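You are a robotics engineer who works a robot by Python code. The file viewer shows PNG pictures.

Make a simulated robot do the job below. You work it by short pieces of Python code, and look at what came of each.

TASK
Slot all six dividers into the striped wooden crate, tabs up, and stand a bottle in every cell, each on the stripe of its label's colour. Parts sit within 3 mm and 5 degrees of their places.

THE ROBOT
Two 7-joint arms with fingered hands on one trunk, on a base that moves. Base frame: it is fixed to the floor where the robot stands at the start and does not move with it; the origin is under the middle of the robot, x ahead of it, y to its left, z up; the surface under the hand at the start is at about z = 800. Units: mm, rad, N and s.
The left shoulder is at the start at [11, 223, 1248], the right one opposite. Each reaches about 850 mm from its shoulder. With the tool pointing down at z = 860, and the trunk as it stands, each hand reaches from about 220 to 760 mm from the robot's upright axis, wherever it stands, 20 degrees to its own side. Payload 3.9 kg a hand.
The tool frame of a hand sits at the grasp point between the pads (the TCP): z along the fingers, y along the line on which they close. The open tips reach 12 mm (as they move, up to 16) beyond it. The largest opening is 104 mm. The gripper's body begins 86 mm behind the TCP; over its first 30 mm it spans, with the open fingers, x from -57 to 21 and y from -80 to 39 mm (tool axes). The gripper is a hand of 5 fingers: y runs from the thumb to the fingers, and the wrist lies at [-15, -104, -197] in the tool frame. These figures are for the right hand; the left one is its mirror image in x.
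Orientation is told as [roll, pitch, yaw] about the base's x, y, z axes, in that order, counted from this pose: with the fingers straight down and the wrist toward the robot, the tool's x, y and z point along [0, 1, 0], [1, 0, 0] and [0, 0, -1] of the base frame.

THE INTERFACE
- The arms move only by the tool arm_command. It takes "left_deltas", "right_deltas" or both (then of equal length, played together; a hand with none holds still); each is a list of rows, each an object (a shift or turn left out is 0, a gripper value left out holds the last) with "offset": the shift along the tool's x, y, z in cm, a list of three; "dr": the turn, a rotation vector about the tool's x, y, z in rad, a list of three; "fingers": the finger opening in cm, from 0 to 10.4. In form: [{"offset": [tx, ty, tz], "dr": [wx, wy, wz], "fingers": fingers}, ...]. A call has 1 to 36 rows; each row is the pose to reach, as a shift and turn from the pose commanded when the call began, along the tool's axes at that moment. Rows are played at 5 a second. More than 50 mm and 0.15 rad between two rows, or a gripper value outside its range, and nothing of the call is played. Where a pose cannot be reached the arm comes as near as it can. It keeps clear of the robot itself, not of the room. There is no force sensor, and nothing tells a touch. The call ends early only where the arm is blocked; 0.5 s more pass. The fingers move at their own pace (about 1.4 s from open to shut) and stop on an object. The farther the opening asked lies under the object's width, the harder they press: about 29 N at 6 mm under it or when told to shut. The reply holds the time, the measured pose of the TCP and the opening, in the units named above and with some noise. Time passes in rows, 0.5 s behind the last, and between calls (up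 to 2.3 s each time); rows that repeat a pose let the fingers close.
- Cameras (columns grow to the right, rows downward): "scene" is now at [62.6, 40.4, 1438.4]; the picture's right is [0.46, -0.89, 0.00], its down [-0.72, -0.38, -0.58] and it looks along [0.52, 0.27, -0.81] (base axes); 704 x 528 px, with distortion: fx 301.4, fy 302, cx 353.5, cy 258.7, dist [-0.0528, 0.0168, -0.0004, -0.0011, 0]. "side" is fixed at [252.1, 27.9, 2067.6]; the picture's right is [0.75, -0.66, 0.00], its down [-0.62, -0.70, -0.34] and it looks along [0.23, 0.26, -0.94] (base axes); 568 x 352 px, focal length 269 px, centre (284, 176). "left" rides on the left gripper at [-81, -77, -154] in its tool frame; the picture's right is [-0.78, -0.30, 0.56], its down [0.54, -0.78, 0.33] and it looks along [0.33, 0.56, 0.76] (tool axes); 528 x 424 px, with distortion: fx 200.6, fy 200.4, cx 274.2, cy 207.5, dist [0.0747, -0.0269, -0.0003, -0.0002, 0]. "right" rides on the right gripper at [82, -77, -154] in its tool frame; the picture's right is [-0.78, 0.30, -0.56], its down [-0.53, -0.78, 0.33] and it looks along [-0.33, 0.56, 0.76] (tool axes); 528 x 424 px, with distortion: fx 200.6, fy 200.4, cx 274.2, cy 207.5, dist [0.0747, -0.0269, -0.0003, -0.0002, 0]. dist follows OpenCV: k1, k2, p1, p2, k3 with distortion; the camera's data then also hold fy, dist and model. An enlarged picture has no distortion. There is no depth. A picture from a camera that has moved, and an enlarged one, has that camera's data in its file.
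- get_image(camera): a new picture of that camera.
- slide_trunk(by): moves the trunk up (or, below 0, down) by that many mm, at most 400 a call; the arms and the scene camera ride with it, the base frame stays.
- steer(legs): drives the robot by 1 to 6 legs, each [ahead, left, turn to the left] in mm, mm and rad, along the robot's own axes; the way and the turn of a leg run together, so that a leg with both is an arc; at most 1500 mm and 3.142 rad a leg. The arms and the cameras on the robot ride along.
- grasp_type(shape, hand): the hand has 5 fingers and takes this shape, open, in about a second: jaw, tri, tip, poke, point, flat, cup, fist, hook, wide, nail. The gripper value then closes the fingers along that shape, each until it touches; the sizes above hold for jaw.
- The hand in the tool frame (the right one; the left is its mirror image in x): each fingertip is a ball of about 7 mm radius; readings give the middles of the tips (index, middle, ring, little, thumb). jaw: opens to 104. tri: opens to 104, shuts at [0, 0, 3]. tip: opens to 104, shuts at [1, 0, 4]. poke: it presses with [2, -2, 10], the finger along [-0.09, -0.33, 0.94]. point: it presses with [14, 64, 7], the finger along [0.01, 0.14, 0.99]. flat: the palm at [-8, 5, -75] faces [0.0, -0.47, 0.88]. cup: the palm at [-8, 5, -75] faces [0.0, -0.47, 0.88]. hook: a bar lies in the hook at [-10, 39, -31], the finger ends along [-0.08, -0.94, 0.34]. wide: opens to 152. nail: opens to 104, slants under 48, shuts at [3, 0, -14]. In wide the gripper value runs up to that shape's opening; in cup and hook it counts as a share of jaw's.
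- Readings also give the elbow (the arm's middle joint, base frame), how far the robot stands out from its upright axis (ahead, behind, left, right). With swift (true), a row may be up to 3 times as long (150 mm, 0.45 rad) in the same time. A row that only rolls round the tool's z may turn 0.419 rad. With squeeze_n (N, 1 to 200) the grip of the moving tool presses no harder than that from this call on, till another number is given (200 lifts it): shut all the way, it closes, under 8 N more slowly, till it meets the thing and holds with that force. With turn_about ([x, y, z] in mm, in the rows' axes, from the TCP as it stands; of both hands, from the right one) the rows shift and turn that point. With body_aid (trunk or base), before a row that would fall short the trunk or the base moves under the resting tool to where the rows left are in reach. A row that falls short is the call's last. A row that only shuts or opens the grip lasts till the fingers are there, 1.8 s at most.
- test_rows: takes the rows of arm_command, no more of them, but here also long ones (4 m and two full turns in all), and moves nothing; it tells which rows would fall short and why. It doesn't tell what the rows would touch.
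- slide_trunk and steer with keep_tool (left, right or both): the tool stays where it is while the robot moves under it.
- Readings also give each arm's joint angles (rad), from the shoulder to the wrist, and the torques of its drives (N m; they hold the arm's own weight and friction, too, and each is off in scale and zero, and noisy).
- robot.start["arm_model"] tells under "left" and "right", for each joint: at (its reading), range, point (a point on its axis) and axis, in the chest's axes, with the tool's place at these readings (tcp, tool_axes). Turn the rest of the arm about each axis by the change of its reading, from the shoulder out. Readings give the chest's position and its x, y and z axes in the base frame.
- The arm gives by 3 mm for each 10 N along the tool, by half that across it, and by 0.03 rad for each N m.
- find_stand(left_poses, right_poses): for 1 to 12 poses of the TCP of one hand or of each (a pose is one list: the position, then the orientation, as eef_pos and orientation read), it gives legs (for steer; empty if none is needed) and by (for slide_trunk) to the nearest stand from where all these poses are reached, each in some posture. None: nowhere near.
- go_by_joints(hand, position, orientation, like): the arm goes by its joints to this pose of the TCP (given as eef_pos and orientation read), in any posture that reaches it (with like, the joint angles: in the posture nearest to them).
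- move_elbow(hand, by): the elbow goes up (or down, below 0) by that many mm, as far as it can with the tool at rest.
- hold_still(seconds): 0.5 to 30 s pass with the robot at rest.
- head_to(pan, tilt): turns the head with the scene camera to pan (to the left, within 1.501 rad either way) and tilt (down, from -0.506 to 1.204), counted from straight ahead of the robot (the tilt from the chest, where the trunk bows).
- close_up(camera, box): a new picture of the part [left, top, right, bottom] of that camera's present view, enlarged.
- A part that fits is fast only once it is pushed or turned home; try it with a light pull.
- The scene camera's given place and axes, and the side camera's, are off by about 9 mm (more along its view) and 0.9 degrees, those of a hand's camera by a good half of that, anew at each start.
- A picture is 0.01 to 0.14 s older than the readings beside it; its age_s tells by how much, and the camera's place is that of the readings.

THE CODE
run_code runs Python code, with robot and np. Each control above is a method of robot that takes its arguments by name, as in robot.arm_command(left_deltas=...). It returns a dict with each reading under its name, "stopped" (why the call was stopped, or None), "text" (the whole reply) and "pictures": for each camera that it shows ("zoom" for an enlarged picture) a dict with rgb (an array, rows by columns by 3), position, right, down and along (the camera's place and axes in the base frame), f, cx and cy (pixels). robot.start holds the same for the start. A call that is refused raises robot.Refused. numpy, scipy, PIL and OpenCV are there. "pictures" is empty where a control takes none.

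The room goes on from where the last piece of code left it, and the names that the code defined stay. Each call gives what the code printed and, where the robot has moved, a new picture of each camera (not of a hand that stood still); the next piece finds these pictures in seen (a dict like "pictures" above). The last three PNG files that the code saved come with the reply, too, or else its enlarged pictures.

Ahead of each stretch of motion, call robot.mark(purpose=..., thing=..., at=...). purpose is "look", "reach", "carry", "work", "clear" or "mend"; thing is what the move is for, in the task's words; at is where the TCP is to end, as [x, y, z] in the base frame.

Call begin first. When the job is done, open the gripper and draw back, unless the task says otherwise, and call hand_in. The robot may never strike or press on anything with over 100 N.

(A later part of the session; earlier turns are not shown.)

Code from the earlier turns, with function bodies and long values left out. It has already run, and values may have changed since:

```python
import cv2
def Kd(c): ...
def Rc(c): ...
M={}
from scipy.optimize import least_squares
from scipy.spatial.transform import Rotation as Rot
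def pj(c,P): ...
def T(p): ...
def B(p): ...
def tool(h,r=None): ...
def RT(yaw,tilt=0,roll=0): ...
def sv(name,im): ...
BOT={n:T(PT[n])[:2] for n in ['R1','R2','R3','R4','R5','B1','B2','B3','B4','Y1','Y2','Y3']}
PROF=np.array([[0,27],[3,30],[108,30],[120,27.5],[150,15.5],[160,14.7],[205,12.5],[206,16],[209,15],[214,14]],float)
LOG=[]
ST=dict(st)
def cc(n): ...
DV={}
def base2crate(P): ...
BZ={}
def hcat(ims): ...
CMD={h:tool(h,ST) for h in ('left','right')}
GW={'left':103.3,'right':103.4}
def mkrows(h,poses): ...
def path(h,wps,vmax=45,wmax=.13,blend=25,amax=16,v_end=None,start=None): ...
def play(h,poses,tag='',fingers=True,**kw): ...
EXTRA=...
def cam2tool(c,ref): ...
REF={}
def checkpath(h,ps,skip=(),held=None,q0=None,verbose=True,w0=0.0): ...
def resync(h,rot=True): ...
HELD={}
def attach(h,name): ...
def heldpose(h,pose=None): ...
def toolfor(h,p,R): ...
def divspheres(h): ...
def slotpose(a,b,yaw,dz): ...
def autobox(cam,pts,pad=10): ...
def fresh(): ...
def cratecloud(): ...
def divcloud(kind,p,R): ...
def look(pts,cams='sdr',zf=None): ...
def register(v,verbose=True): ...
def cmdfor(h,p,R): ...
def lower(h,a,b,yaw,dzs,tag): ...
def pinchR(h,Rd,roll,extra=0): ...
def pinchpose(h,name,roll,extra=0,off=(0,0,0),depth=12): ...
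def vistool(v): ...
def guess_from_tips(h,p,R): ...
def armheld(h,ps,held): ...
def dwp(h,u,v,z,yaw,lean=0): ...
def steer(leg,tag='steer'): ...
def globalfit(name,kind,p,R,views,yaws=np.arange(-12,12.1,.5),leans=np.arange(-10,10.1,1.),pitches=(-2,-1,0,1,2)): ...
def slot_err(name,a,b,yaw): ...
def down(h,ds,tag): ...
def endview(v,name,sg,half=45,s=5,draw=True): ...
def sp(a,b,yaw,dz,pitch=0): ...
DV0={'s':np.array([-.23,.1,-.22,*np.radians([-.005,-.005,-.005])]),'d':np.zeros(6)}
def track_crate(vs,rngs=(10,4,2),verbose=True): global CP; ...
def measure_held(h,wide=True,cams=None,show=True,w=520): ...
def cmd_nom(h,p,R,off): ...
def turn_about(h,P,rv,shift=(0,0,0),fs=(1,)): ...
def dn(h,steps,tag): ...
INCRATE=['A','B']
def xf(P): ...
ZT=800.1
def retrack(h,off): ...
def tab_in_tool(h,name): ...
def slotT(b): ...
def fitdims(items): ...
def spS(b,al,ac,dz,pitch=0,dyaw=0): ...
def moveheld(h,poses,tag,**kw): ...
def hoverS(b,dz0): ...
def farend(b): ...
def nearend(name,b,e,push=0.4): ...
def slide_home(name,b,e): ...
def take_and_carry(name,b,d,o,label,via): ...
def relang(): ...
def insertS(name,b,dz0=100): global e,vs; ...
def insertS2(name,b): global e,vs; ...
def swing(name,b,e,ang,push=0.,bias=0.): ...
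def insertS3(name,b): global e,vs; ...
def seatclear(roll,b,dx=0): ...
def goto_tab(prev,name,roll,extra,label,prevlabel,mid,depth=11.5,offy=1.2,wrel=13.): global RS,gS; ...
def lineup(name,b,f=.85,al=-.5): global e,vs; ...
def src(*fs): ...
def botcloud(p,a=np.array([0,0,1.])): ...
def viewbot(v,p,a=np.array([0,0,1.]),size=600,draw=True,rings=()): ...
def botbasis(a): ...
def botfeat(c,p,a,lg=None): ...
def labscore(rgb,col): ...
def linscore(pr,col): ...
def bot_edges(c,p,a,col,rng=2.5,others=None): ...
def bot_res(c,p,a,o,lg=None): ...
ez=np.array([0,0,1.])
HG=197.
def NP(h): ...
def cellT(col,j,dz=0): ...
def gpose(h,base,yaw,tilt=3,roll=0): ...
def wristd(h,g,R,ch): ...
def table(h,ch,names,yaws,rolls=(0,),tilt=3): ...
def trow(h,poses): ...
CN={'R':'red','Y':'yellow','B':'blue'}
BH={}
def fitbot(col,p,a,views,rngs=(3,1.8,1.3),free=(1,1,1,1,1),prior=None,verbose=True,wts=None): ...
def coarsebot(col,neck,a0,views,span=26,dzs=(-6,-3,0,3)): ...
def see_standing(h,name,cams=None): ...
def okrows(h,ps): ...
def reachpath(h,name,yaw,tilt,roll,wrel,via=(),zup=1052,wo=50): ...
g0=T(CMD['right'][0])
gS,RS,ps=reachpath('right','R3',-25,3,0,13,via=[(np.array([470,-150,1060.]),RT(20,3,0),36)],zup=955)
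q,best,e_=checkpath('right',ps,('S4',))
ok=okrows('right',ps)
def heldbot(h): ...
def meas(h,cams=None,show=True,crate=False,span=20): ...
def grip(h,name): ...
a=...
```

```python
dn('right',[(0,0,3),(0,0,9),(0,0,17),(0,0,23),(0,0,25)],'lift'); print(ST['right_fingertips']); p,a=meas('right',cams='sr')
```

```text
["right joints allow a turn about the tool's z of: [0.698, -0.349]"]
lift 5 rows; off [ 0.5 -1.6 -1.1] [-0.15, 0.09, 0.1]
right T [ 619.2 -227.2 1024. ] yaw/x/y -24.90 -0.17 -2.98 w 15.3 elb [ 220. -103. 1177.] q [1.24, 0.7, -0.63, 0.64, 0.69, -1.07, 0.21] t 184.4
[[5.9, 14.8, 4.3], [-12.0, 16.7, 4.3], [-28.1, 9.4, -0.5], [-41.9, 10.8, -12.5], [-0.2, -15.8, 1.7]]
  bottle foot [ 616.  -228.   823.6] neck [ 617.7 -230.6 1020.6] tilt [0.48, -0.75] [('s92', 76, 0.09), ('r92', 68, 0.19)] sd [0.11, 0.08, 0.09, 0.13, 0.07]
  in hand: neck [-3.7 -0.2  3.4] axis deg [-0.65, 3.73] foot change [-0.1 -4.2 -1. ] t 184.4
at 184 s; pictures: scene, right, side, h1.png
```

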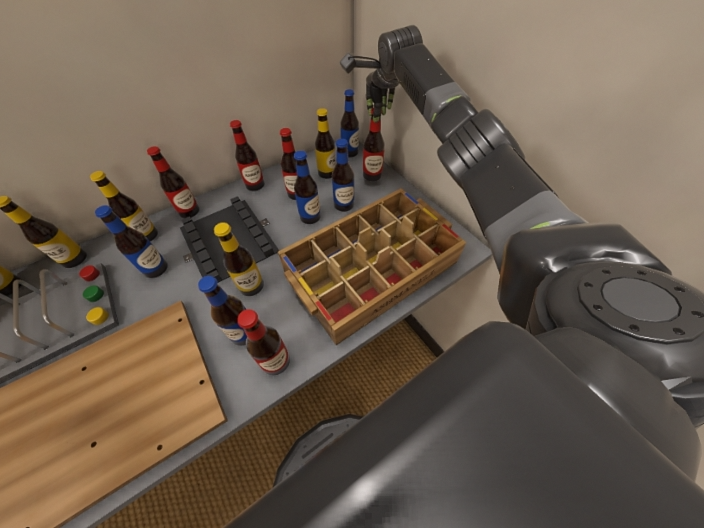

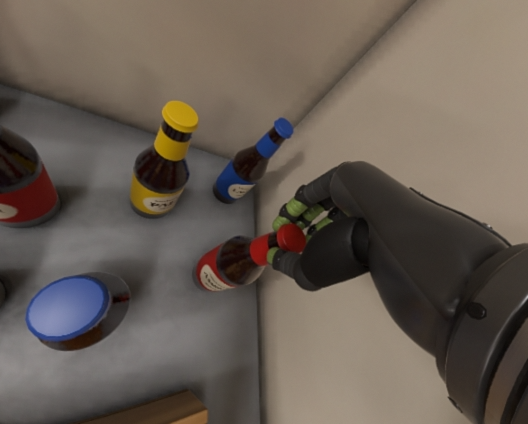

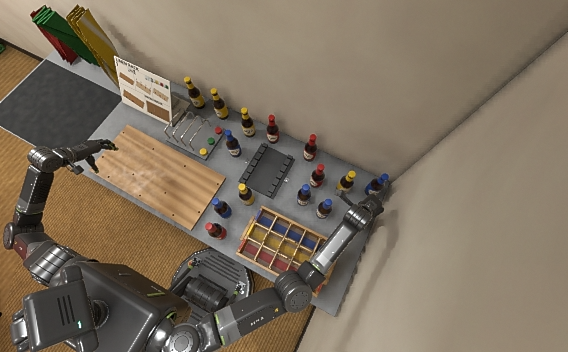

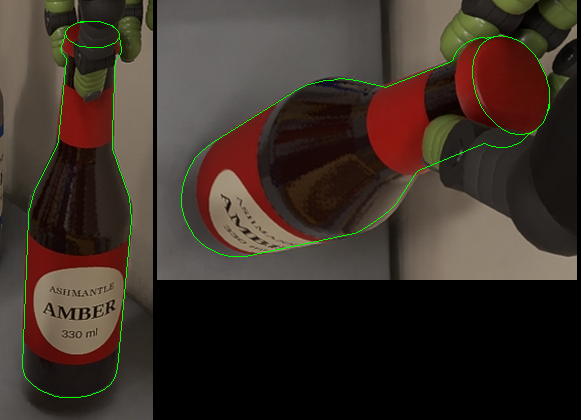

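```python
def heldbot(h):
    pt,Rt=CMD[h]; n,pl,al=BH[h]; return pt+Rt@pl,Rt@al
def attachb(h,n,p,a): pt,Rt=CMD[h]; BH[h]=(n,Rt.T@(p-pt),Rt.T@a)
def meas(h,cams=None,show=True,crate=False,span=16):
    n=BH[h][0]; p,a=heldbot(h); pts=botcloud(p,a)
    vs=look(np.vstack([pts,cratecloud()]) if crate else pts,cams or 'sd'+h[0])
    if crate:
        track_crate(vs,rngs=(4,2))
        for v in vs: register(v,False)
    else:
        for v in vs: DV[v]=DV0[v[0]].copy() if v[0] in DV0 else np.zeros(6)
    nk=p+a*HG; p,a=coarsebot(n[0],nk,a,[v for v in vs if v[0]!='d'],span); p,a=fitbot(n[0],p,a,vs,prior=nk)
    old=BH[h]; attachb(h,n,p,a)
    print('  in hand: neck',BH[h][1]+BH[h][2]*HG,'axis deg',np.degrees(BH[h][2][:2]).round(2).tolist(),'foot change',BH[h][1]-old[1],'t',ST['clock'])
    if show: sv('h1',hcat([viewbot(v,p,a,420) for v in vs]))
    meas.vs=vs; return p,a
def grip(h,name):
    play(h,[(CMD[h][0].copy(),CMD[h][1],0.)],'close'); attachb(h,name,B([*BOT[name],ZT]),ez); print(ST[h+'_fingertips'])
def botspheres(h):
    n,pl,al=BH[h]; e1,e2=botbasis(al); an=np.linspace(0,2*np.pi,28,endpoint=False); N=np.cos(an)[:,None]*e1+np.sin(an)[:,None]*e2
    P=[pl+al*4+26*N,pl+al*4+17*N[::2],pl+al*4+8*N[::4],pl+al*15+20*N]; r=[4]*(28+14+7)+[10]*28
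    for hh,rr in ((30,30.3),(45,30.3),(60,30.3),(75,30.3),(90,30.3),(105,30),(125,23.5),(145,17),(165,15),(185,14)): P.append([pl+al*hh]); r.append(rr)
    return np.vstack(P),np.array(r,float),('table',)
def yawof(R): y=T(R[:,1]); return np.degrees(np.arctan2(y[1],y[0]))
def bwp(h,foot,yaw=None,level=1.):
    "hand pose that holds the bottle upright with its foot at foot (T frame)"
    n,pl,al=BH[h]; R=CMD[h][1]; a=R@al; rv=np.cross(a,ez); R=Rot.from_rotvec(rv*level).as_matrix()@R
    if yaw is not None: R=Rot.from_euler('z',np.radians(yaw-yawof(R))).as_matrix()@R
    return np.array(foot,float)-T(R@pl),R
def cellerr(p,a,col,j):
    e=T(p)-cellT(col,j); print('  foot - cell',e,'tilt',np.degrees(T(a)[:2]).round(2).tolist()); return e
attachb('right','R3',p,a)
c=cellT('R',1)
wps=[(*bwp('right',[612,-228,905],-22),0),(*bwp('right',[505,-172,940],-5),0),(*bwp('right',c+[12,-10,126],42),0),(*bwp('right',c+[0,0,104],45),0,20)]
ps=path('right',wps,vmax=42,wmax=.12,blend=[45,60,20],amax=12)
q,best,e_=checkpath('right',ps,('R3',),botspheres('right')); ok=okrows('right',ps); print(ok)
if ok and e_<1 and min(v[0] for v in best.values())>9:
    play('right',ps,'carryR3',fingers=False); print(ST['right_fingertips']); p,a=meas('right',crate=True); e=cellerr(p,a,'R',1)
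```

```text
16 rows; ik err 0.0 limit margins [1.67, 0.82, 1.93, 0.13, 1.03, 0.57, 2.77] end elbow [ -37. -232. 1296.] [('held-S2', 25.8, '', [301.0, 24.0, 1137.0]), ('held-B', 26.1, '', [301.0, 24.0, 1137.0]), ('held-A', 27.4, '', [358.0, -29.0, 1139.0]), ('held-S3', 27.4, '', [358.0, -29.0, 1139.0])]
True
["right joints allow a turn about the tool's z of: [0.349, -3.316]"]
carryR3 16 rows; off [0.3 2.5 2.1] [0.04, 0.24, -0.1]
right T [ 273.8   50.7 1117.4] yaw/x/y 44.87 -0.29 -3.61 w 14.1 elb [ -31. -231. 1286.] q [0.61, 1.7, -0.42, 2.37, 1.81, -0.92, -0.06] t 188.8
[[5.3, 13.9, 3.6], [-12.0, 16.7, 4.3], [-28.1, 9.4, -0.5], [-41.9, 10.8, -12.5], [-0.2, -15.8, 1.7]]
crate [350.  -24.9] 0.37 moved [-0. -0.] [(104, np.float64(0.13)), (129, np.float64(0.16))]
  bottle foot [278.7  48.1 913.1] neck [ 279.7   47.2 1110.1] tilt [0.31, -0.27] [('s93', 74, 0.05), ('d93', 0, 0), ('r93', 62, 0.04)] sd [0.08, 0.08, 0.12, 0.11, 0.06]
  in hand: neck [-5.1  3.3  5.4] axis deg [-0.89, 3.78] foot change [1.2 2.3 0.8] t 188.8
  foot - cell [  0.8   2.5 103.3] tilt [0.31, -0.27]
at 189 s; pictures: scene, right, side, h1.png
```

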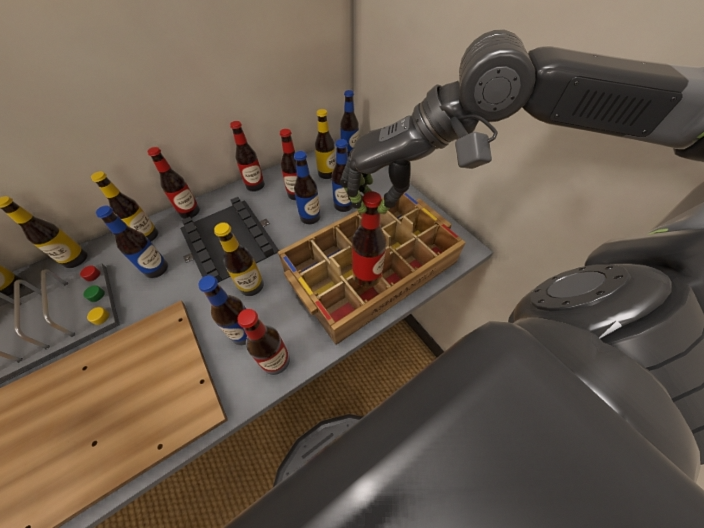

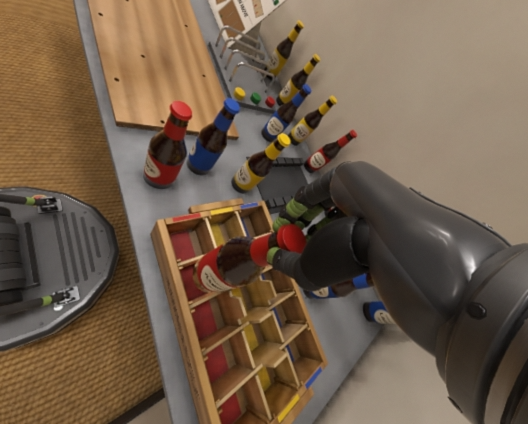

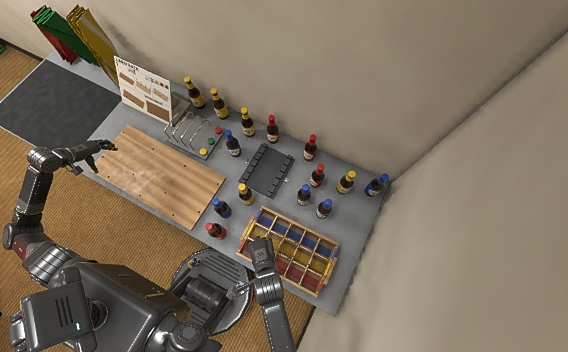

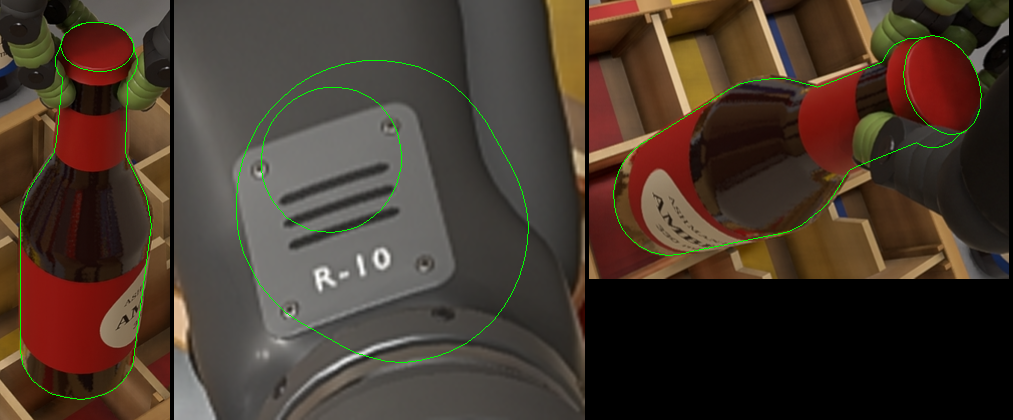

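```python
def lower(h,col,j,dz,tag,gain=1.,level=.8,vmax=22,first=12):
    p,a=heldbot(h); c=cellT(col,j); e=T(p)-c; xy=c[:2]+e[:2]*(1-gain); z0=T(p)[2]; z1=c[2]+dz
    zm=max(z0-first,(z0+z1)/2)
    ps=path(h,[(*bwp(h,[*xy,zm],None,level),0),(*bwp(h,[*xy,z1],None,level),0)],vmax=vmax,wmax=.05,blend=5,amax=9,v_end=2.5)
    play(h,ps,tag,fingers=False)
lower('right','R',1,60,'enter'); p,a=meas('right','sr',crate=False); e=cellerr(p,a,'R',1)
if np.abs(e[:2]).max()<2.6 and abs(e[2]-60)<3.5:
    lower('right','R',1,-1.2,'set',gain=.8); p,a=meas('right',crate=True); e=cellerr(p,a,'R',1); print(ST['right_fingertips'])
```

```text
["right joints allow a turn about the tool's z of: [0.349, -3.491]"]
enter 4 rows; off [ 1.8  0.7 -1.5] [-0.11, 0.12, -0.13]
right T [ 273.6   47.3 1070.5] yaw/x/y 44.84 -0.80 -3.61 w 13.6 elb [ -39. -227. 1293.] q [0.55, 1.74, -0.56, 2.39, 1.71, -0.74, -0.09] t 190.0
  bottle foot [278.6  43.7 867.8] neck [ 279.2   43.  1064.8] tilt [0.17, -0.21] [('s94', 74, 0.27), ('r94', 64, 0.33)] sd [0.11, 0.09, 0.2, 0.18, 0.1]
  in hand: neck [-7.6  2.2  7.5] axis deg [-1.08, 3.75] foot change [-1.9 -1.   2.1] t 190.0
  foot - cell [ 0.8 -1.9 57.9] tilt [0.17, -0.21]
["right joints allow a turn about the tool's z of: [0.349, -3.491]"]
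set 5 rows; off [ 1.3  1.1 -0.4] [-0.02, -0.15, -0.15]
right T [ 272.    49.7 1012.5] yaw/x/y 44.82 -1.14 -3.84 w 13.6 elb [ -26. -233. 1278.] q [0.44, 1.69, -0.68, 2.39, 1.46, -0.61, -0.02] t 191.6
crate [350.  -24.9] 0.36 moved [-0.  0.] [(76, np.float64(0.11)), (129, np.float64(0.15))]
  bottle foot [278.2  46.5 811.1] neck [ 277.3   45.3 1008.1] tilt [-0.26, -0.33] [('s95', 51, 0.08), ('d95', 0, 0), ('r95', 46, 0.1)] sd [0.17, 0.14, 0.17, 0.14, 0.07]
  in hand: neck [-6.9  2.   5. ] axis deg [-1.07, 3.34] foot change [ 0.7  1.1 -2.4] t 191.6
  foot - cell [0.3 0.8 1.3] tilt [-0.26, -0.33]
[[5.3, 13.9, 3.6], [-12.0, 16.7, 4.3], [-28.1, 9.4, -0.5], [-41.9, 10.8, -12.5], [0.1, -16.4, 1.3]]
at 192 s; pictures: scene, right, side, h1.png
```

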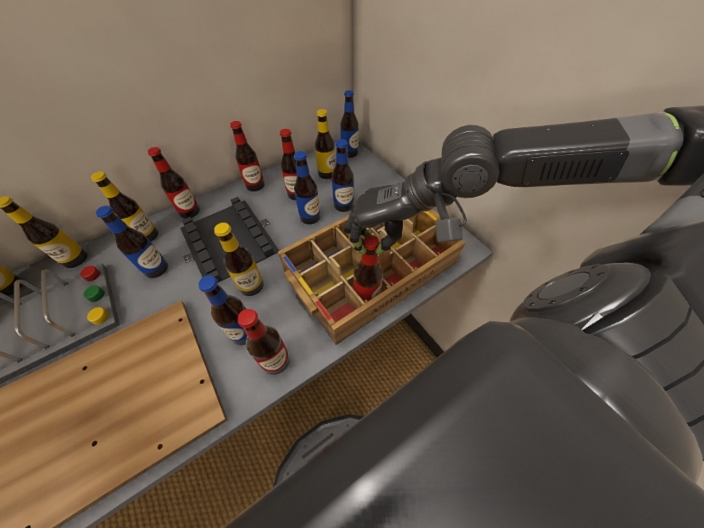

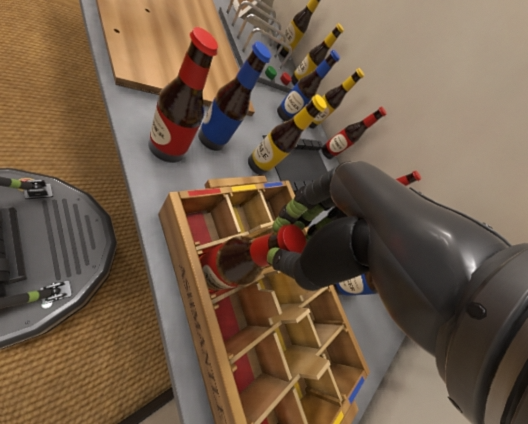

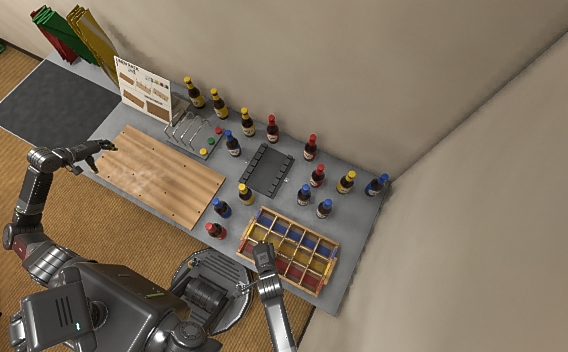

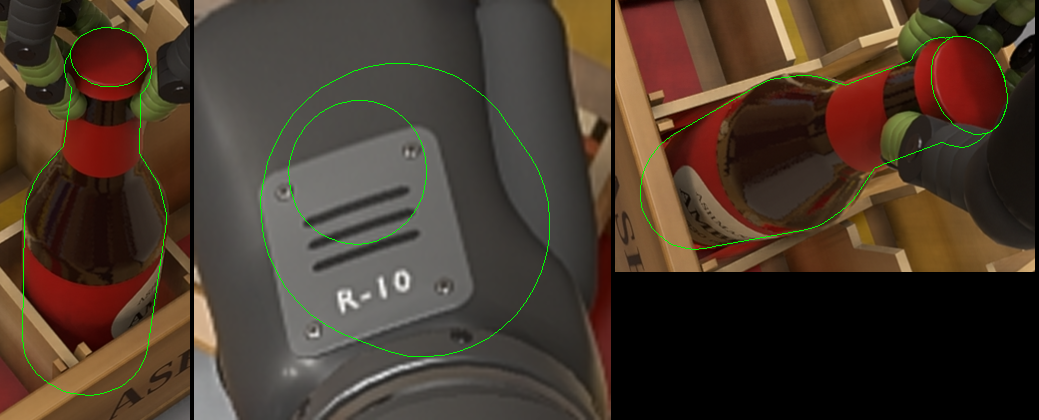

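```python
def NP(h): return np.array([-3.2 if h=='right' else 3.2,.3,3.3])
PLACED={}
def placed(h,col,j):
    n=BH[h][0]; p,a=heldbot(h); BOT[n]=T(p)[:2].copy(); BZ[n]=810.2; PLACED[n]=(col,j)
    if n not in INCRATE: INCRATE.append(n)
    return n
def fetch(h,name,yaw,tilt=3.5,roll=0,prev=None,via=(),press=0.,wrel=44.,zup=1062,wo=50,minc=8,go=True):
    global gS,RS
    c0=CMD[h]; p0=c0[0]-[0,0,press]; rel=([(p0,c0[1],0.)] if press else [])+[(p0,c0[1],wrel)] if prev else []
    CMD[h]=(p0,c0[1]); gS,RS,ps=reachpath(h,name,yaw,tilt,roll,wrel if prev else GW[h],via,zup if prev else 0,wo); CMD[h]=c0
    q,best,e_=checkpath(h,ps,()); ok=okrows(h,rel+ps)
    oth=min(v[0] for k,v in best.items() if k not in (name,prev)); own=min(v[0] for k,v in best.items() if k in (name,prev))
    if not(ok and e_<1 and oth>minc and own>2.5) or not go: print('not moved',ok,e_,oth,own); return None
    if prev:
        robot.mark(purpose='clear',thing=CN[prev[0]]+'-label bottle',at=B(np.r_[T(p0)[:2],zup]).round().tolist()); play(h,rel,'release'); BH.pop(h,None)
    robot.mark(purpose='reach',thing=CN[name[0]]+'-label bottle',at=B(gS).round().tolist())
    play(h,ps,'to'+name); return see_standing(h,name)
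def take(h,name,eg):
    if np.abs(eg).max()>2.2: dn(h,[-eg*.8],'centre')
    grip(h,name)
def zneed(xy,name,lat=13,ver=15):
    "lowest foot height of a carried bottle at xy"
    z=ZT; c=base2crate(B([*xy,810])[None])[0]
    if abs(c[0])<120+30+lat and abs(c[1])<205+30+lat: z=884+ver
    if abs(c[0])<38+30+lat and abs(c[1])<110+30+lat: z=910+ver
    for k,(lo,hi) in EXTRA.items():
        if lo[0]-45<xy[0]<hi[0]+45 and lo[1]-45<xy[1]<hi[1]+45: z=max(z,hi[2]+ver)
    hh=np.arange(0,214.1,1); rr=np.maximum(np.interp(hh,PROF[:,0],PROF[:,1]),15.6)
    for k,b in BOT.items():
        if k==name: continue
        m=rr>np.hypot(*(np.array(xy)-b))-30.3-lat
        if m.any(): top_=hh[m].max(); z=max(z,BZ.get(k,ZT)+top_+(ver if top_>205 else 4))
    return z
def carrypath(h,col,j,yaw,via=(),dzh=None,lat=13,vmax=42,y_mid=None):
    n=BH[h][0]; p,a=heldbot(h); f0=T(p); c=cellT(col,j); XY=np.array([f0[:2],*via,c[:2]],float); sk=np.r_[0,np.cumsum(np.linalg.norm(np.diff(XY,axis=0),axis=1))]
    s=np.linspace(0,sk[-1],int(sk[-1]/4)+2); P=np.c_[np.interp(s,sk,XY[:,0]),np.interp(s,sk,XY[:,1])]; Z=np.array([zneed(x,n,lat) for x in P])
    zh=max(Z[-1],c[2]+(dzh or 100)); Z[-1]=zh+22; Z[0]=max(Z[0],f0[2]+55)
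    from scipy.ndimage import maximum_filter1d
    Z=maximum_filter1d(Z,7); hull=[0]
    while hull[-1]<len(s)-1:
        i=hull[-1]; sl=(Z[i+1:]-Z[i])/(s[i+1:]-s[i]); hull.append(i+1+len(sl)-1-int(np.argmax(sl[::-1])))
    S=[s[i] for i in hull]; ZZ=[Z[i] for i in hull]; k=1
    while k<len(S)-1:   # drop corners that lie close together, keeping above the hull
        if S[k+1]-S[k]<45 and k+1<len(S)-1: m=k if ZZ[k]<ZZ[k+1] else k+1; o_=2*k+1-m; S[o_]=S[m]; S.pop(m); ZZ.pop(m)
        else: k+=1
    SS=sorted(set(np.round(list(S)+list(sk[1:-1]),3))); y0=yawof(CMD[h][1]); wps=[]
    for x in SS:
        f=x/sk[-1]; yy=y0+(yaw-y0)*f if y_mid is None else np.interp(f,[0,y_mid[0],1],[y0,y_mid[1],yaw])
        wps.append((*bwp(h,[np.interp(x,sk,XY[:,0]),np.interp(x,sk,XY[:,1]),np.interp(x,S,ZZ)+(6 if 0<f<1 else 0)],yy,level=min(1,f*3)),0))
    wps.append((*bwp(h,[*c[:2],zh],yaw),0,20))
    print('foot heights',[(int(x),int(np.interp(x,S,ZZ))) for x in SS],'hover',round(zh))
    return path(h,wps,vmax=vmax,wmax=.12,blend=[32]+[40]*(len(wps)-3)+[22],amax=12)
def carry(h,col,j,yaw,minc=9,go=True,**kw):
    n=BH[h][0]; ps=carrypath(h,col,j,yaw,**kw); gE,RE=bwp(h,cellT(col,j),yaw)
    q,best,e_=checkpath(h,ps,(n,),botspheres(h)); q2,b2,e2=checkpath(h,[ps[-1],(B(gE),RE,0),(B(gE),RE,44),(B(gE+[0,0,50]),RE,44)],(n,),q0=q); ok=okrows(h,ps+[(B(gE),RE,0)])
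    if not(ok and max(e_,e2)<1 and min(v[0] for v in best.values())>minc and min(v[0] for v in b2.values())>4) or not go: print('not moved'); return None
    robot.mark(purpose='carry',thing=CN[n[0]]+'-label bottle',at=B(gE).round().tolist())
    play(h,ps,'carry'+n,fingers=False); print(ST[h+'_fingertips']); p,a=meas(h,crate=True); return cellerr(p,a,col,j)
def setdown(h,col,j,e):
    if e is None: return 'not carried'
    if np.abs(e[:2]).max()>9 or min(i[1] for i in fitbot.info if i[0][0]==h[0])<20: return 'hover'
    lower(h,col,j,60,'enter',gain=.85); p,a=meas(h,crate=True); e=cellerr(p,a,col,j)
    if not(np.abs(e[:2]).max()<3.2 and abs(e[2]-60)<3.5): return 'enter'
    lower(h,col,j,-1.3,'set',gain=.8); p,a=meas(h,crate=True); e=cellerr(p,a,col,j); print(ST[h+'_fingertips']); setdown.e=e
    if np.abs(e[:2]).max()<1.8 and e[2]<2.2 and np.degrees(np.hypot(*a[:2]))<1.5: placed(h,col,j); return 'done'
    return 'set'
placed('right','R',1)
eg=fetch('right','R1',58,prev='R3',press=1.3)
```

```text
11 rows; ik err 0.0 limit margins [1.62, 0.86, 1.6, 0.03, 1.27, 0.52, 2.56] end elbow [ 171.  -87. 1061.] [('R3', 4.3, 'm3', [271.0, 49.0, 1027.0]), ('R1', 8.9, 'm3', [272.0, 289.0, 1007.0]), ('B1', 31.8, 'l3', [272.0, 289.0, 1000.0]), ('wallR', 44.7, 'arm', [271.0, 70.0, 1058.0])]
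["right joints allow a turn about the tool's z of: [0.349, -3.491]"]
release 2 rows; off [ 0.8 -0.3  1.5] [-0.15, -0.11, -0.1]
right T [ 271.6   48.3 1013.1] yaw/x/y 44.87 -1.20 -3.73 w 44.3 elb [ -26. -233. 1278.] q [0.44, 1.7, -0.69, 2.39, 1.46, -0.61, -0.02] t 193.2
["right joints allow a turn about the tool's z of: [0.873, -3.84]"]
toR1 11 rows; off [-0.1  1.2 -0.4] [-0.24, -0.05, -0.23]
right T [ 271.6  290.1 1000. ] yaw/x/y 57.77 -0.17 -3.32 w 49.1 elb [ 171.  -86. 1063.] q [0.78, 0.64, -0.96, 2.37, 0.88, -1.38, 0.39] t 196.5
  bottle foot [275.5 287.  800.1] neck [275.5 287.  997.1] tilt [0.0, 0.0] [('r96', 69, 0.07)] sd [0.05, 0.05]
  grasp point - neck: by camera [ 0.2  1.1 -0.6]  by readings [-0.1  1.2 -0.4]
at 196 s; pictures: scene, right, side, h1.png
```

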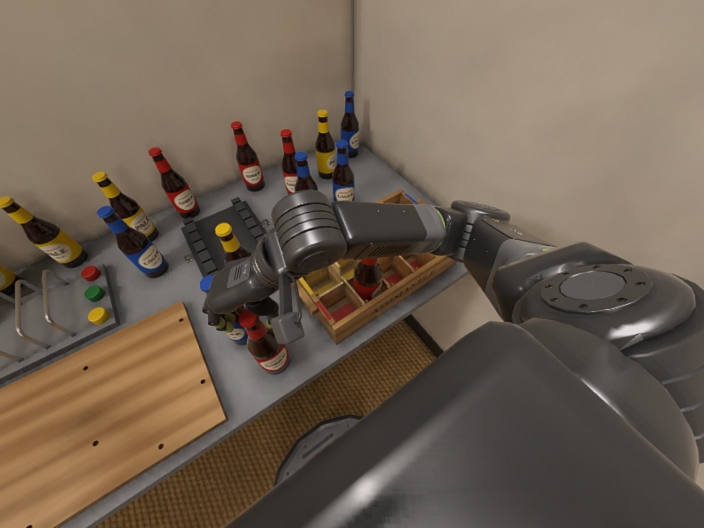

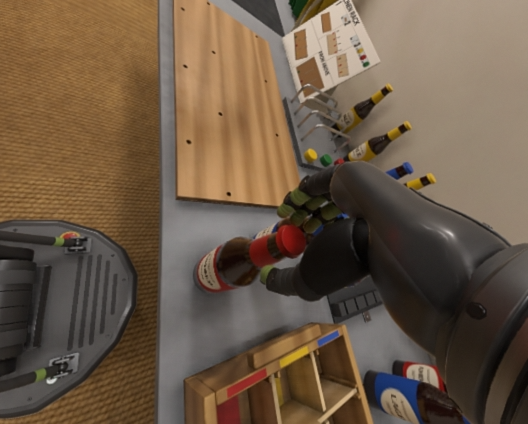

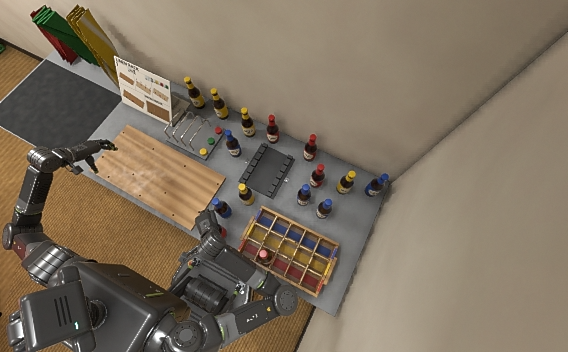

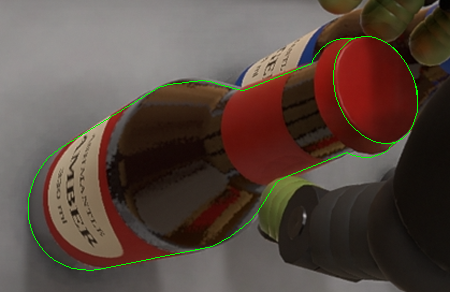

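```python
def checkplaced(names,cams='sd',show=False,free=(1,1,0,0,0)):
    pts=np.vstack([cratecloud()]+[botcloud(B([*BOT[k],BZ[k]])) for k in names]); vs=look(pts,cams); track_crate(vs,rngs=(4,2))
    for v in vs: register(v,False)
    for k in names:
        p,a=fitbot(k[0],B([*BOT[k],BZ[k]]),ez,vs,free=free,verbose=False); e=T(p)-cellT(*PLACED[k]); print('  ',k,PLACED[k],'off',e,'tilt %.1f'%np.degrees(np.hypot(*a[:2])),fitbot.info)
        if sum(i[1] for i in fitbot.info)>20 and np.abs(e[:2]).max()<5: BOT[k]=T(p)[:2].copy()
    return vs
checkplaced(['R3'])
take('right','R1',eg); e=carry('right','R',2,62); print(setdown('right','R',2,e))
```

```text
crate [350.  -24.9] 0.37 moved [ 0. -0.] [(48, np.float64(0.17)), (131, np.float64(0.13))]
   R3 ('R', 1) off [ 2.4 -0.4  0.3] tilt 0.0 [('s97', 28, 0.03), ('d97', 17, 0.3)]
["right joints allow a turn about the tool's z of: [0.873, -3.84]"]
close 1 rows; off [-0.1  1.2 -0.4] [-0.08, -0.02, -0.16]
right T [ 271.6  290.1 1000. ] yaw/x/y 57.84 -0.06 -3.44 w 13.3 elb [ 171.  -86. 1063.] q [0.78, 0.64, -0.96, 2.38, 0.88, -1.38, 0.39] t 198.4
[[10.1, 8.2, 2.6], [-11.3, 17.8, 5.2], [-27.8, 9.1, 0.4], [-43.1, 11.2, -11.4], [0.2, -14.1, 1.9]]
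foot heights [(0, 855), (55, 898), (158, 949), (170, 949)] hover 927
10 rows; ik err 0.0 limit margins [1.93, 1.02, 1.62, 0.1, 1.12, 0.5, 2.56] end elbow [  80. -202. 1162.] [('held-R3', 14.6, '', [274.0, 118.0, 1127.0]), ('held-crate', 35.5, '', [273.0, 210.0, 1116.0]), ('held-S1', 39.5, '', [274.0, 118.0, 1127.0]), ('held-B1', 41.7, '', [272.0, 289.0, 1011.0])]
4 rows; ik err 0.0 limit margins [1.53, 1.35, 2.15, 0.15, 1.15, 0.61, 2.79] end elbow [  47. -209. 1151.] [('R3', 22.8, 't2', [274.0, 118.0, 1010.0]), ('wallR', 70.8, 'arm', [274.0, 118.0, 1034.0]), ('S1', 101.5, 'r3', [274.0, 118.0, 1010.0]), ('crate', 113.9, 't3', [274.0, 118.0, 1010.0])]
["right joints allow a turn about the tool's z of: [0.524, -3.316]"]
carryR1 10 rows; off [ 2.6 -1.8 -0.2] [0.03, 0.18, -0.25]
right T [ 277.   116.6 1127.3] yaw/x/y 61.75 0.17 -3.44 w 0.1 elb [  74. -206. 1164.] q [0.78, 1.18, -0.37, 2.32, 1.72, -1.38, -0.07] t 201.0
[[2.6, 7.0, 6.0], [-11.2, 2.5, 3.0], [-26.9, 3.3, 0.0], [-43.4, 6.9, -11.6], [-2.6, 0.5, 1.0]]
crate [350.1 -24.8] 0.36 moved [0.  0.1] [(105, np.float64(0.12)), (116, np.float64(0.13))]
  bottle foot [260.9 113.8 926.1] neck [ 273.6  115.6 1122.7] tilt [3.69, 0.51] [('s98', 4, 0.12), ('d98', 0, 0), ('r98', 3, 0.09)] sd [1.01, 0.58, 1.99, 1.5, 1.8]
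  in hand: neck [-0.7 -3.1  4.6] axis deg [-3.01, 5.67] foot change [ 12.9 -10.9   0.5] t 201.0
  foot - cell [-16.5  -3.6 116.2] tilt [3.69, 0.51]
hover
at 203 s; pictures: scene, right, side, h1.png
```

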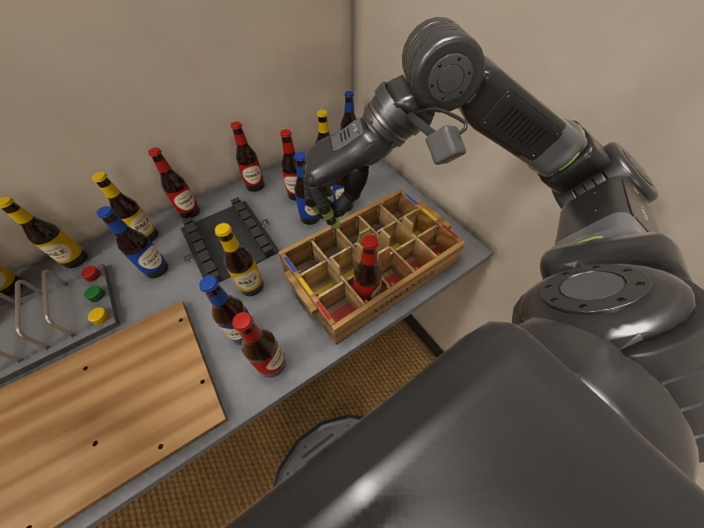

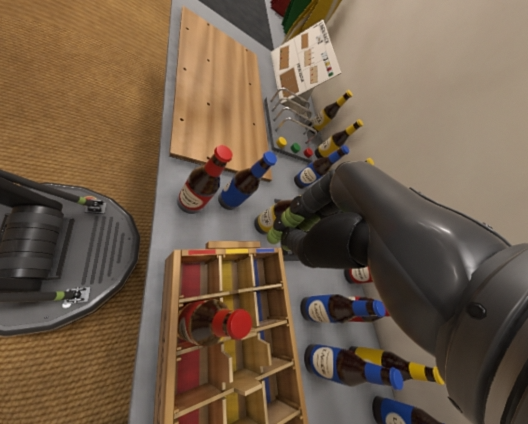

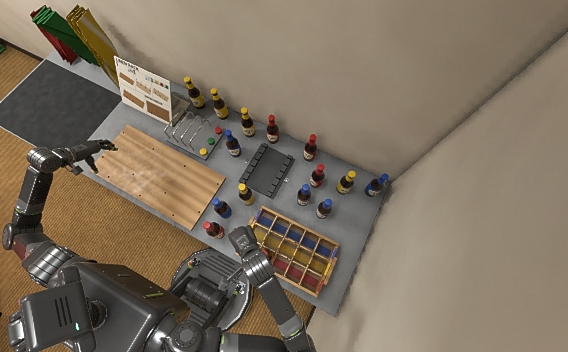

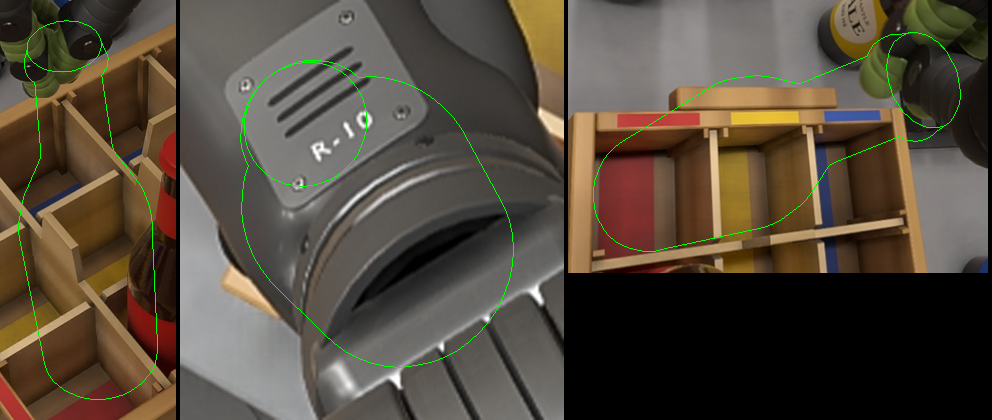

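```python
BH.pop('right',None)
pts=np.vstack([cratecloud()]+[botcloud(B([*BOT[k],BZ.get(k,ZT)])) for k in ('R1','B1','R3')]); vs=look(pts,'sdr'); track_crate(vs,rngs=(4,2))
for v in vs: register(v,False)
p,a=fitbot('B',B([*BOT['B1'],ZT]),ez,vs); print('B1 moved',T(p)[:2]-BOT['B1'])
p,a=fitbot('R',B([*BOT['R3'],810.2]),ez,vs); cellerr(p,a,'R',1); p3=p
c=cc(vs[0]); L=np.clip(labscore(cv2.GaussianBlur(c['rgb'],(0,0),1.5),'R')*2.2,0,1); best=(0,)
for du in np.arange(-24,24.1,2):
    for dv in np.arange(-24,24.1,2):
        o=bot_edges(c,B([*(BOT['R1']+[du,dv]),ZT]),ez,'R',1.2)
        if len(o)>best[0]: best=(len(o),du,dv)
print(best); p,a=fitbot('R',B([*(BOT['R1']+best[1:]),ZT]),ez,vs); print('R1 moved',T(p)[:2]-BOT['R1'])
sv('h1',hcat([viewbot(v,p,a,420) for v in vs]+[viewbot(vs[0],p3,ez,420)]))
for tag,s in LOG[-9:]: print(tag,s['clock'],s['right_grip_width'],s['right_fingertips'],np.round(s['right_joint torques'],1).tolist() if 'right_joint torques' in s else [k for k in s if 'right' in k])
```

```text
crate [350.1 -24.9] 0.37 moved [ 0. -0.] [(105, np.float64(0.13)), (109, np.float64(0.15))]
  bottle foot [372.3 317.7 799.6] neck [372.5 317.6 996.6] tilt [0.06, -0.03] [('s99', 45, 0.08), ('d99', 58, 0.25), ('r99', 74, 0.09)] sd [0.09, 0.11, 0.12, 0.08, 0.1]
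B1 moved [0.1 0.2]
  bottle foot [280.5  45.1 809.7] neck [ 280.6   44.9 1006.7] tilt [0.02, -0.06] [('s99', 55, 0.05), ('d99', 6, 0.42), ('r99', 54, 0.14)] sd [0.13, 0.15, 0.2, 0.12, 0.06]
  foot - cell [ 2.6 -0.5 -0.2] tilt [0.02, -0.06]
(69, np.float64(0.0), np.float64(10.0))
  bottle foot [274.7 297.5 799.5] neck [275.1 297.3 996.5] tilt [0.1, -0.04] [('s99', 71, 0.11), ('d99', 37, 0.17), ('r99', 75, 0.09)] sd [0.07, 0.08, 0.13, 0.06, 0.09]
R1 moved [0.1 9.8]
close 182.9 16.5 [[5.9, 14.8, 4.3], [-12.0, 16.7, 4.3], [-28.3, 9.9, 0.4], [-41.4, 11.6, -11.7], [-0.2, -15.8, 1.7]] [18.4, 4.8, 3.6, 4.7, -0.2, 0.8, -0.1]
lift 184.4 15.3 [[5.9, 14.8, 4.3], [-12.0, 16.7, 4.3], [-28.1, 9.4, -0.5], [-41.9, 10.8, -12.5], [-0.2, -15.8, 1.7]] [22.4, 4.0, 4.3, 6.5, -0.0, 1.4, 0.0]
carryR3 188.8 14.1 [[5.3, 13.9, 3.6], [-12.0, 16.7, 4.3], [-28.1, 9.4, -0.5], [-41.9, 10.8, -12.5], [-0.2, -15.8, 1.7]] [6.8, 8.0, 7.6, -2.3, 0.2, 1.5, -0.0]
enter 190.0 13.6 [[5.3, 13.9, 3.6], [-12.0, 16.7, 4.3], [-28.1, 9.4, -0.5], [-41.9, 10.8, -12.5], [0.1, -16.4, 1.3]] [7.2, 9.0, 7.8, -1.2, 0.2, 1.6, 0.0]
set 191.6 13.6 [[5.3, 13.9, 3.6], [-12.0, 16.7, 4.3], [-28.1, 9.4, -0.5], [-41.9, 10.8, -12.5], [0.1, -16.4, 1.3]] [7.0, 9.3, 7.1, 0.6, 0.1, 1.6, 0.0]
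release 193.2 44.3 [[5.9, 29.1, 3.7], [-11.7, 30.7, 4.3], [-27.8, 29.0, -0.3], [-43.0, 30.9, -12.3], [0.5, -30.5, 2.9]] [5.1, 9.1, 5.5, 0.0, 0.1, 0.8, -0.0]
toR1 196.5 49.1 [[6.7, 32.1, 3.7], [-11.3, 31.9, 3.3], [-27.6, 32.0, 0.8], [-43.8, 34.6, -11.6], [0.5, -32.7, 2.8]] [10.9, 1.9, 5.2, 2.9, -0.2, 0.8, -0.0]
close 198.4 13.3 [[10.1, 8.2, 2.6], [-11.3, 17.8, 5.2], [-27.8, 9.1, 0.4], [-43.1, 11.2, -11.4], [0.2, -14.1, 1.9]] [10.8, 1.8, 5.0, 2.7, -0.3, 0.9, -0.0]
carryR1 201.0 0.1 [[2.6, 7.0, 6.0], [-11.2, 2.5, 3.0], [-26.9, 3.3, 0.0], [-43.4, 6.9, -11.6], [-2.6, 0.5, 1.0]] [8.7, 6.2, 5.6, -0.6, 0.1, 0.9, -0.1]
at 208 s; pictures: h1.png
```

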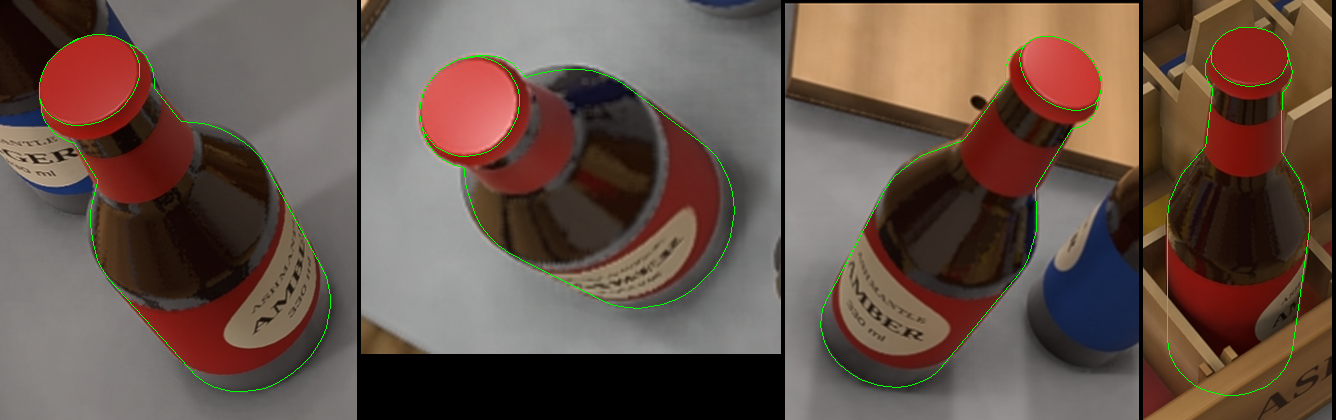

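```python
BOT['R1']=T(p)[:2].copy(); BOT['R3']=T(p3)[:2].copy(); ROW={'R':-71.3,'Y':0.,'B':71.3}; COL={-2:-142.3,-1:-71.,0:0.,1:71.,2:142.3}
def NP(h): return np.array([-1.8 if h=='right' else 1.8,.3,3.3])
gS,RS,ps=reachpath('right','R1',60,3.5,0,0.,via=[(np.array([274,215,1105.]),RT(61,3.5,0),50)],zup=0)
q,best,e_=checkpath('right',ps,()); ok=okrows('right',ps)
if ok and min(v[0] for v in best.values())>5:
    robot.mark(purpose='mend',thing='red-label bottle',at=B(gS).round().tolist())
    play('right',ps,'toR1'); eg=see_standing('right','R1'); print('in tool',CMD['right'][1].T@B(eg))
```

```text
9 rows; ik err 0.0 limit margins [1.95, 0.98, 1.59, 0.11, 1.21, 0.51, 2.59] end elbow [ 176.  -79. 1062.] [('R1', 8.9, 't3', [273.0, 298.0, 1007.0]), ('B1', 27.0, 'l3', [273.0, 298.0, 1000.0]), ('R3', 67.7, 'arm', [273.0, 298.0, 1000.0]), ('wallR', 85.0, 'arm', [274.0, 133.0, 1124.0])]
["right joints allow a turn about the tool's z of: [0.873, -3.665]"]
toR1 9 rows; off [-0.2 -2.6 -0.9] [-0.1, 0.19, -0.03]
right T [272.8 295.3 999.5] yaw/x/y 59.97 0.11 -3.32 w 49.5 elb [ 176.  -81. 1063.] q [0.8, 0.63, -0.97, 2.35, 0.9, -1.37, 0.35] t 212.0
  bottle foot [275.9 297.9 800.1] neck [275.9 297.9 997.1] tilt [0.0, 0.0] [('r100', 67, 0.05)] sd [0.05, 0.05]
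  grasp point - neck: by camera [ 0.5 -1.  -0.9]  by readings [-0.2 -2.6 -0.9]
in tool [-0.9 -0.7  0.8]
at 212 s; pictures: scene, right, side, h1.png
```

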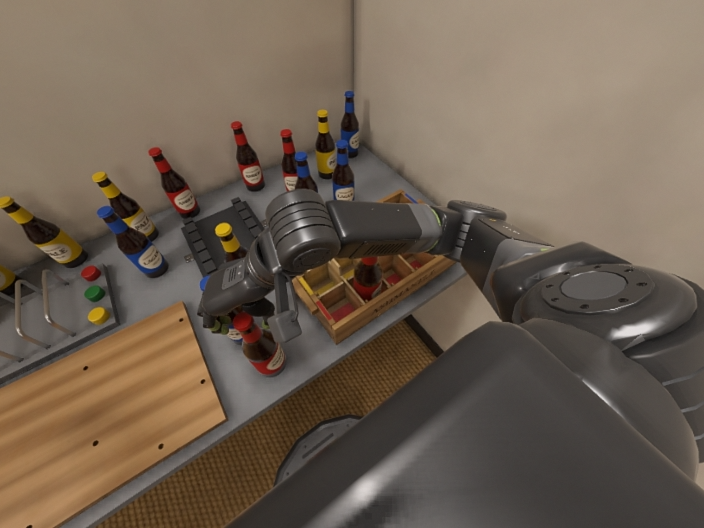

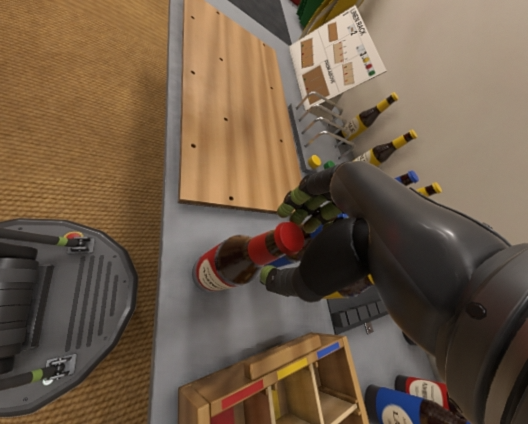

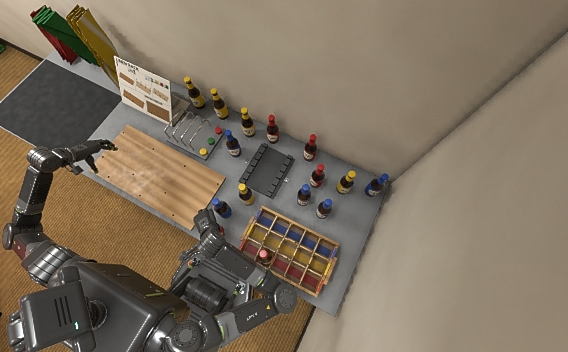

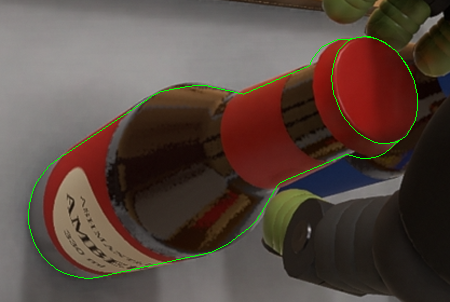

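```python
def inhand(h,p,a,v=None):
    "bottle in the tool frame, by the hand camera alone"
    v=v or [x for x in meas.vs if x[0]==h[0]][0]; dv=DV[v].copy(); c1=cc(v); DV[v]=np.zeros(6); c0=cc(v); DV[v]=dv
    Q=Rc(c0).T@Rc(c1); n=c0['position']+Q@(p+a*HG-c1['position']); pc,R_=cam2tool(M[v],REF[h]); nk=R_.T@(n-pc); ax=np.degrees((R_.T@Q@a)[:2])
    print('  by hand camera: neck',nk,'axis',ax.round(2).tolist(),'w',ST[h+'_grip_width'],ST[h+'_fingertips']); return nk,ax
def grip(h,name,w=18.):
    play(h,[(CMD[h][0].copy(),CMD[h][1],w)],'close'); attachb(h,name,B([*BOT[name],ZT]),ez)
def fingerzoom(h,size=600):
    z=robot.close_up(camera=h,box=[250,185,350,285] if h=='right' else [198,185,298,285])['pictures']['zoom']['rgb']; return z
grip('right','R1',18.); p,a=meas('right','sr',show=False,span=8); inhand('right',p,a); sv('h1',hcat([viewbot(v,p,a,500,draw=False) for v in meas.vs]+[fingerzoom('right')]))
```

```text
["right joints allow a turn about the tool's z of: [0.873, -3.665]"]
close 1 rows; off [-0.5 -2.6 -0.5] [0.05, 0.1, 0.14]
right T [272.5 295.3 999.9] yaw/x/y 60.14 0.11 -3.50 w 17.9 elb [ 174.  -81. 1063.] q [0.8, 0.63, -0.97, 2.35, 0.91, -1.36, 0.35] t 213.6
  bottle foot [275.8 297.9 802.2] neck [274.3 297.9 999.2] tilt [-0.44, -0.02] [('s101', 65, 0.4), ('r101', 67, 0.24)] sd [0.09, 0.11, 0.32, 0.18, 0.14]
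  in hand: neck [-1.2  0.5  1.2] axis deg [0.37, 3.27] foot change [-0.6  1.  -2.1] t 213.6
  by hand camera: neck [0.3 0.4 0.7] axis [0.43, 3.2] w 17.9 [[6.6, 17.0, 4.2], [-10.7, 17.0, 4.7], [-26.9, 12.6, 0.8], [-42.6, 13.8, -12.3], [-0.3, -17.6, 2.0]]
at 214 s; pictures: scene, right, side, h1.png
```

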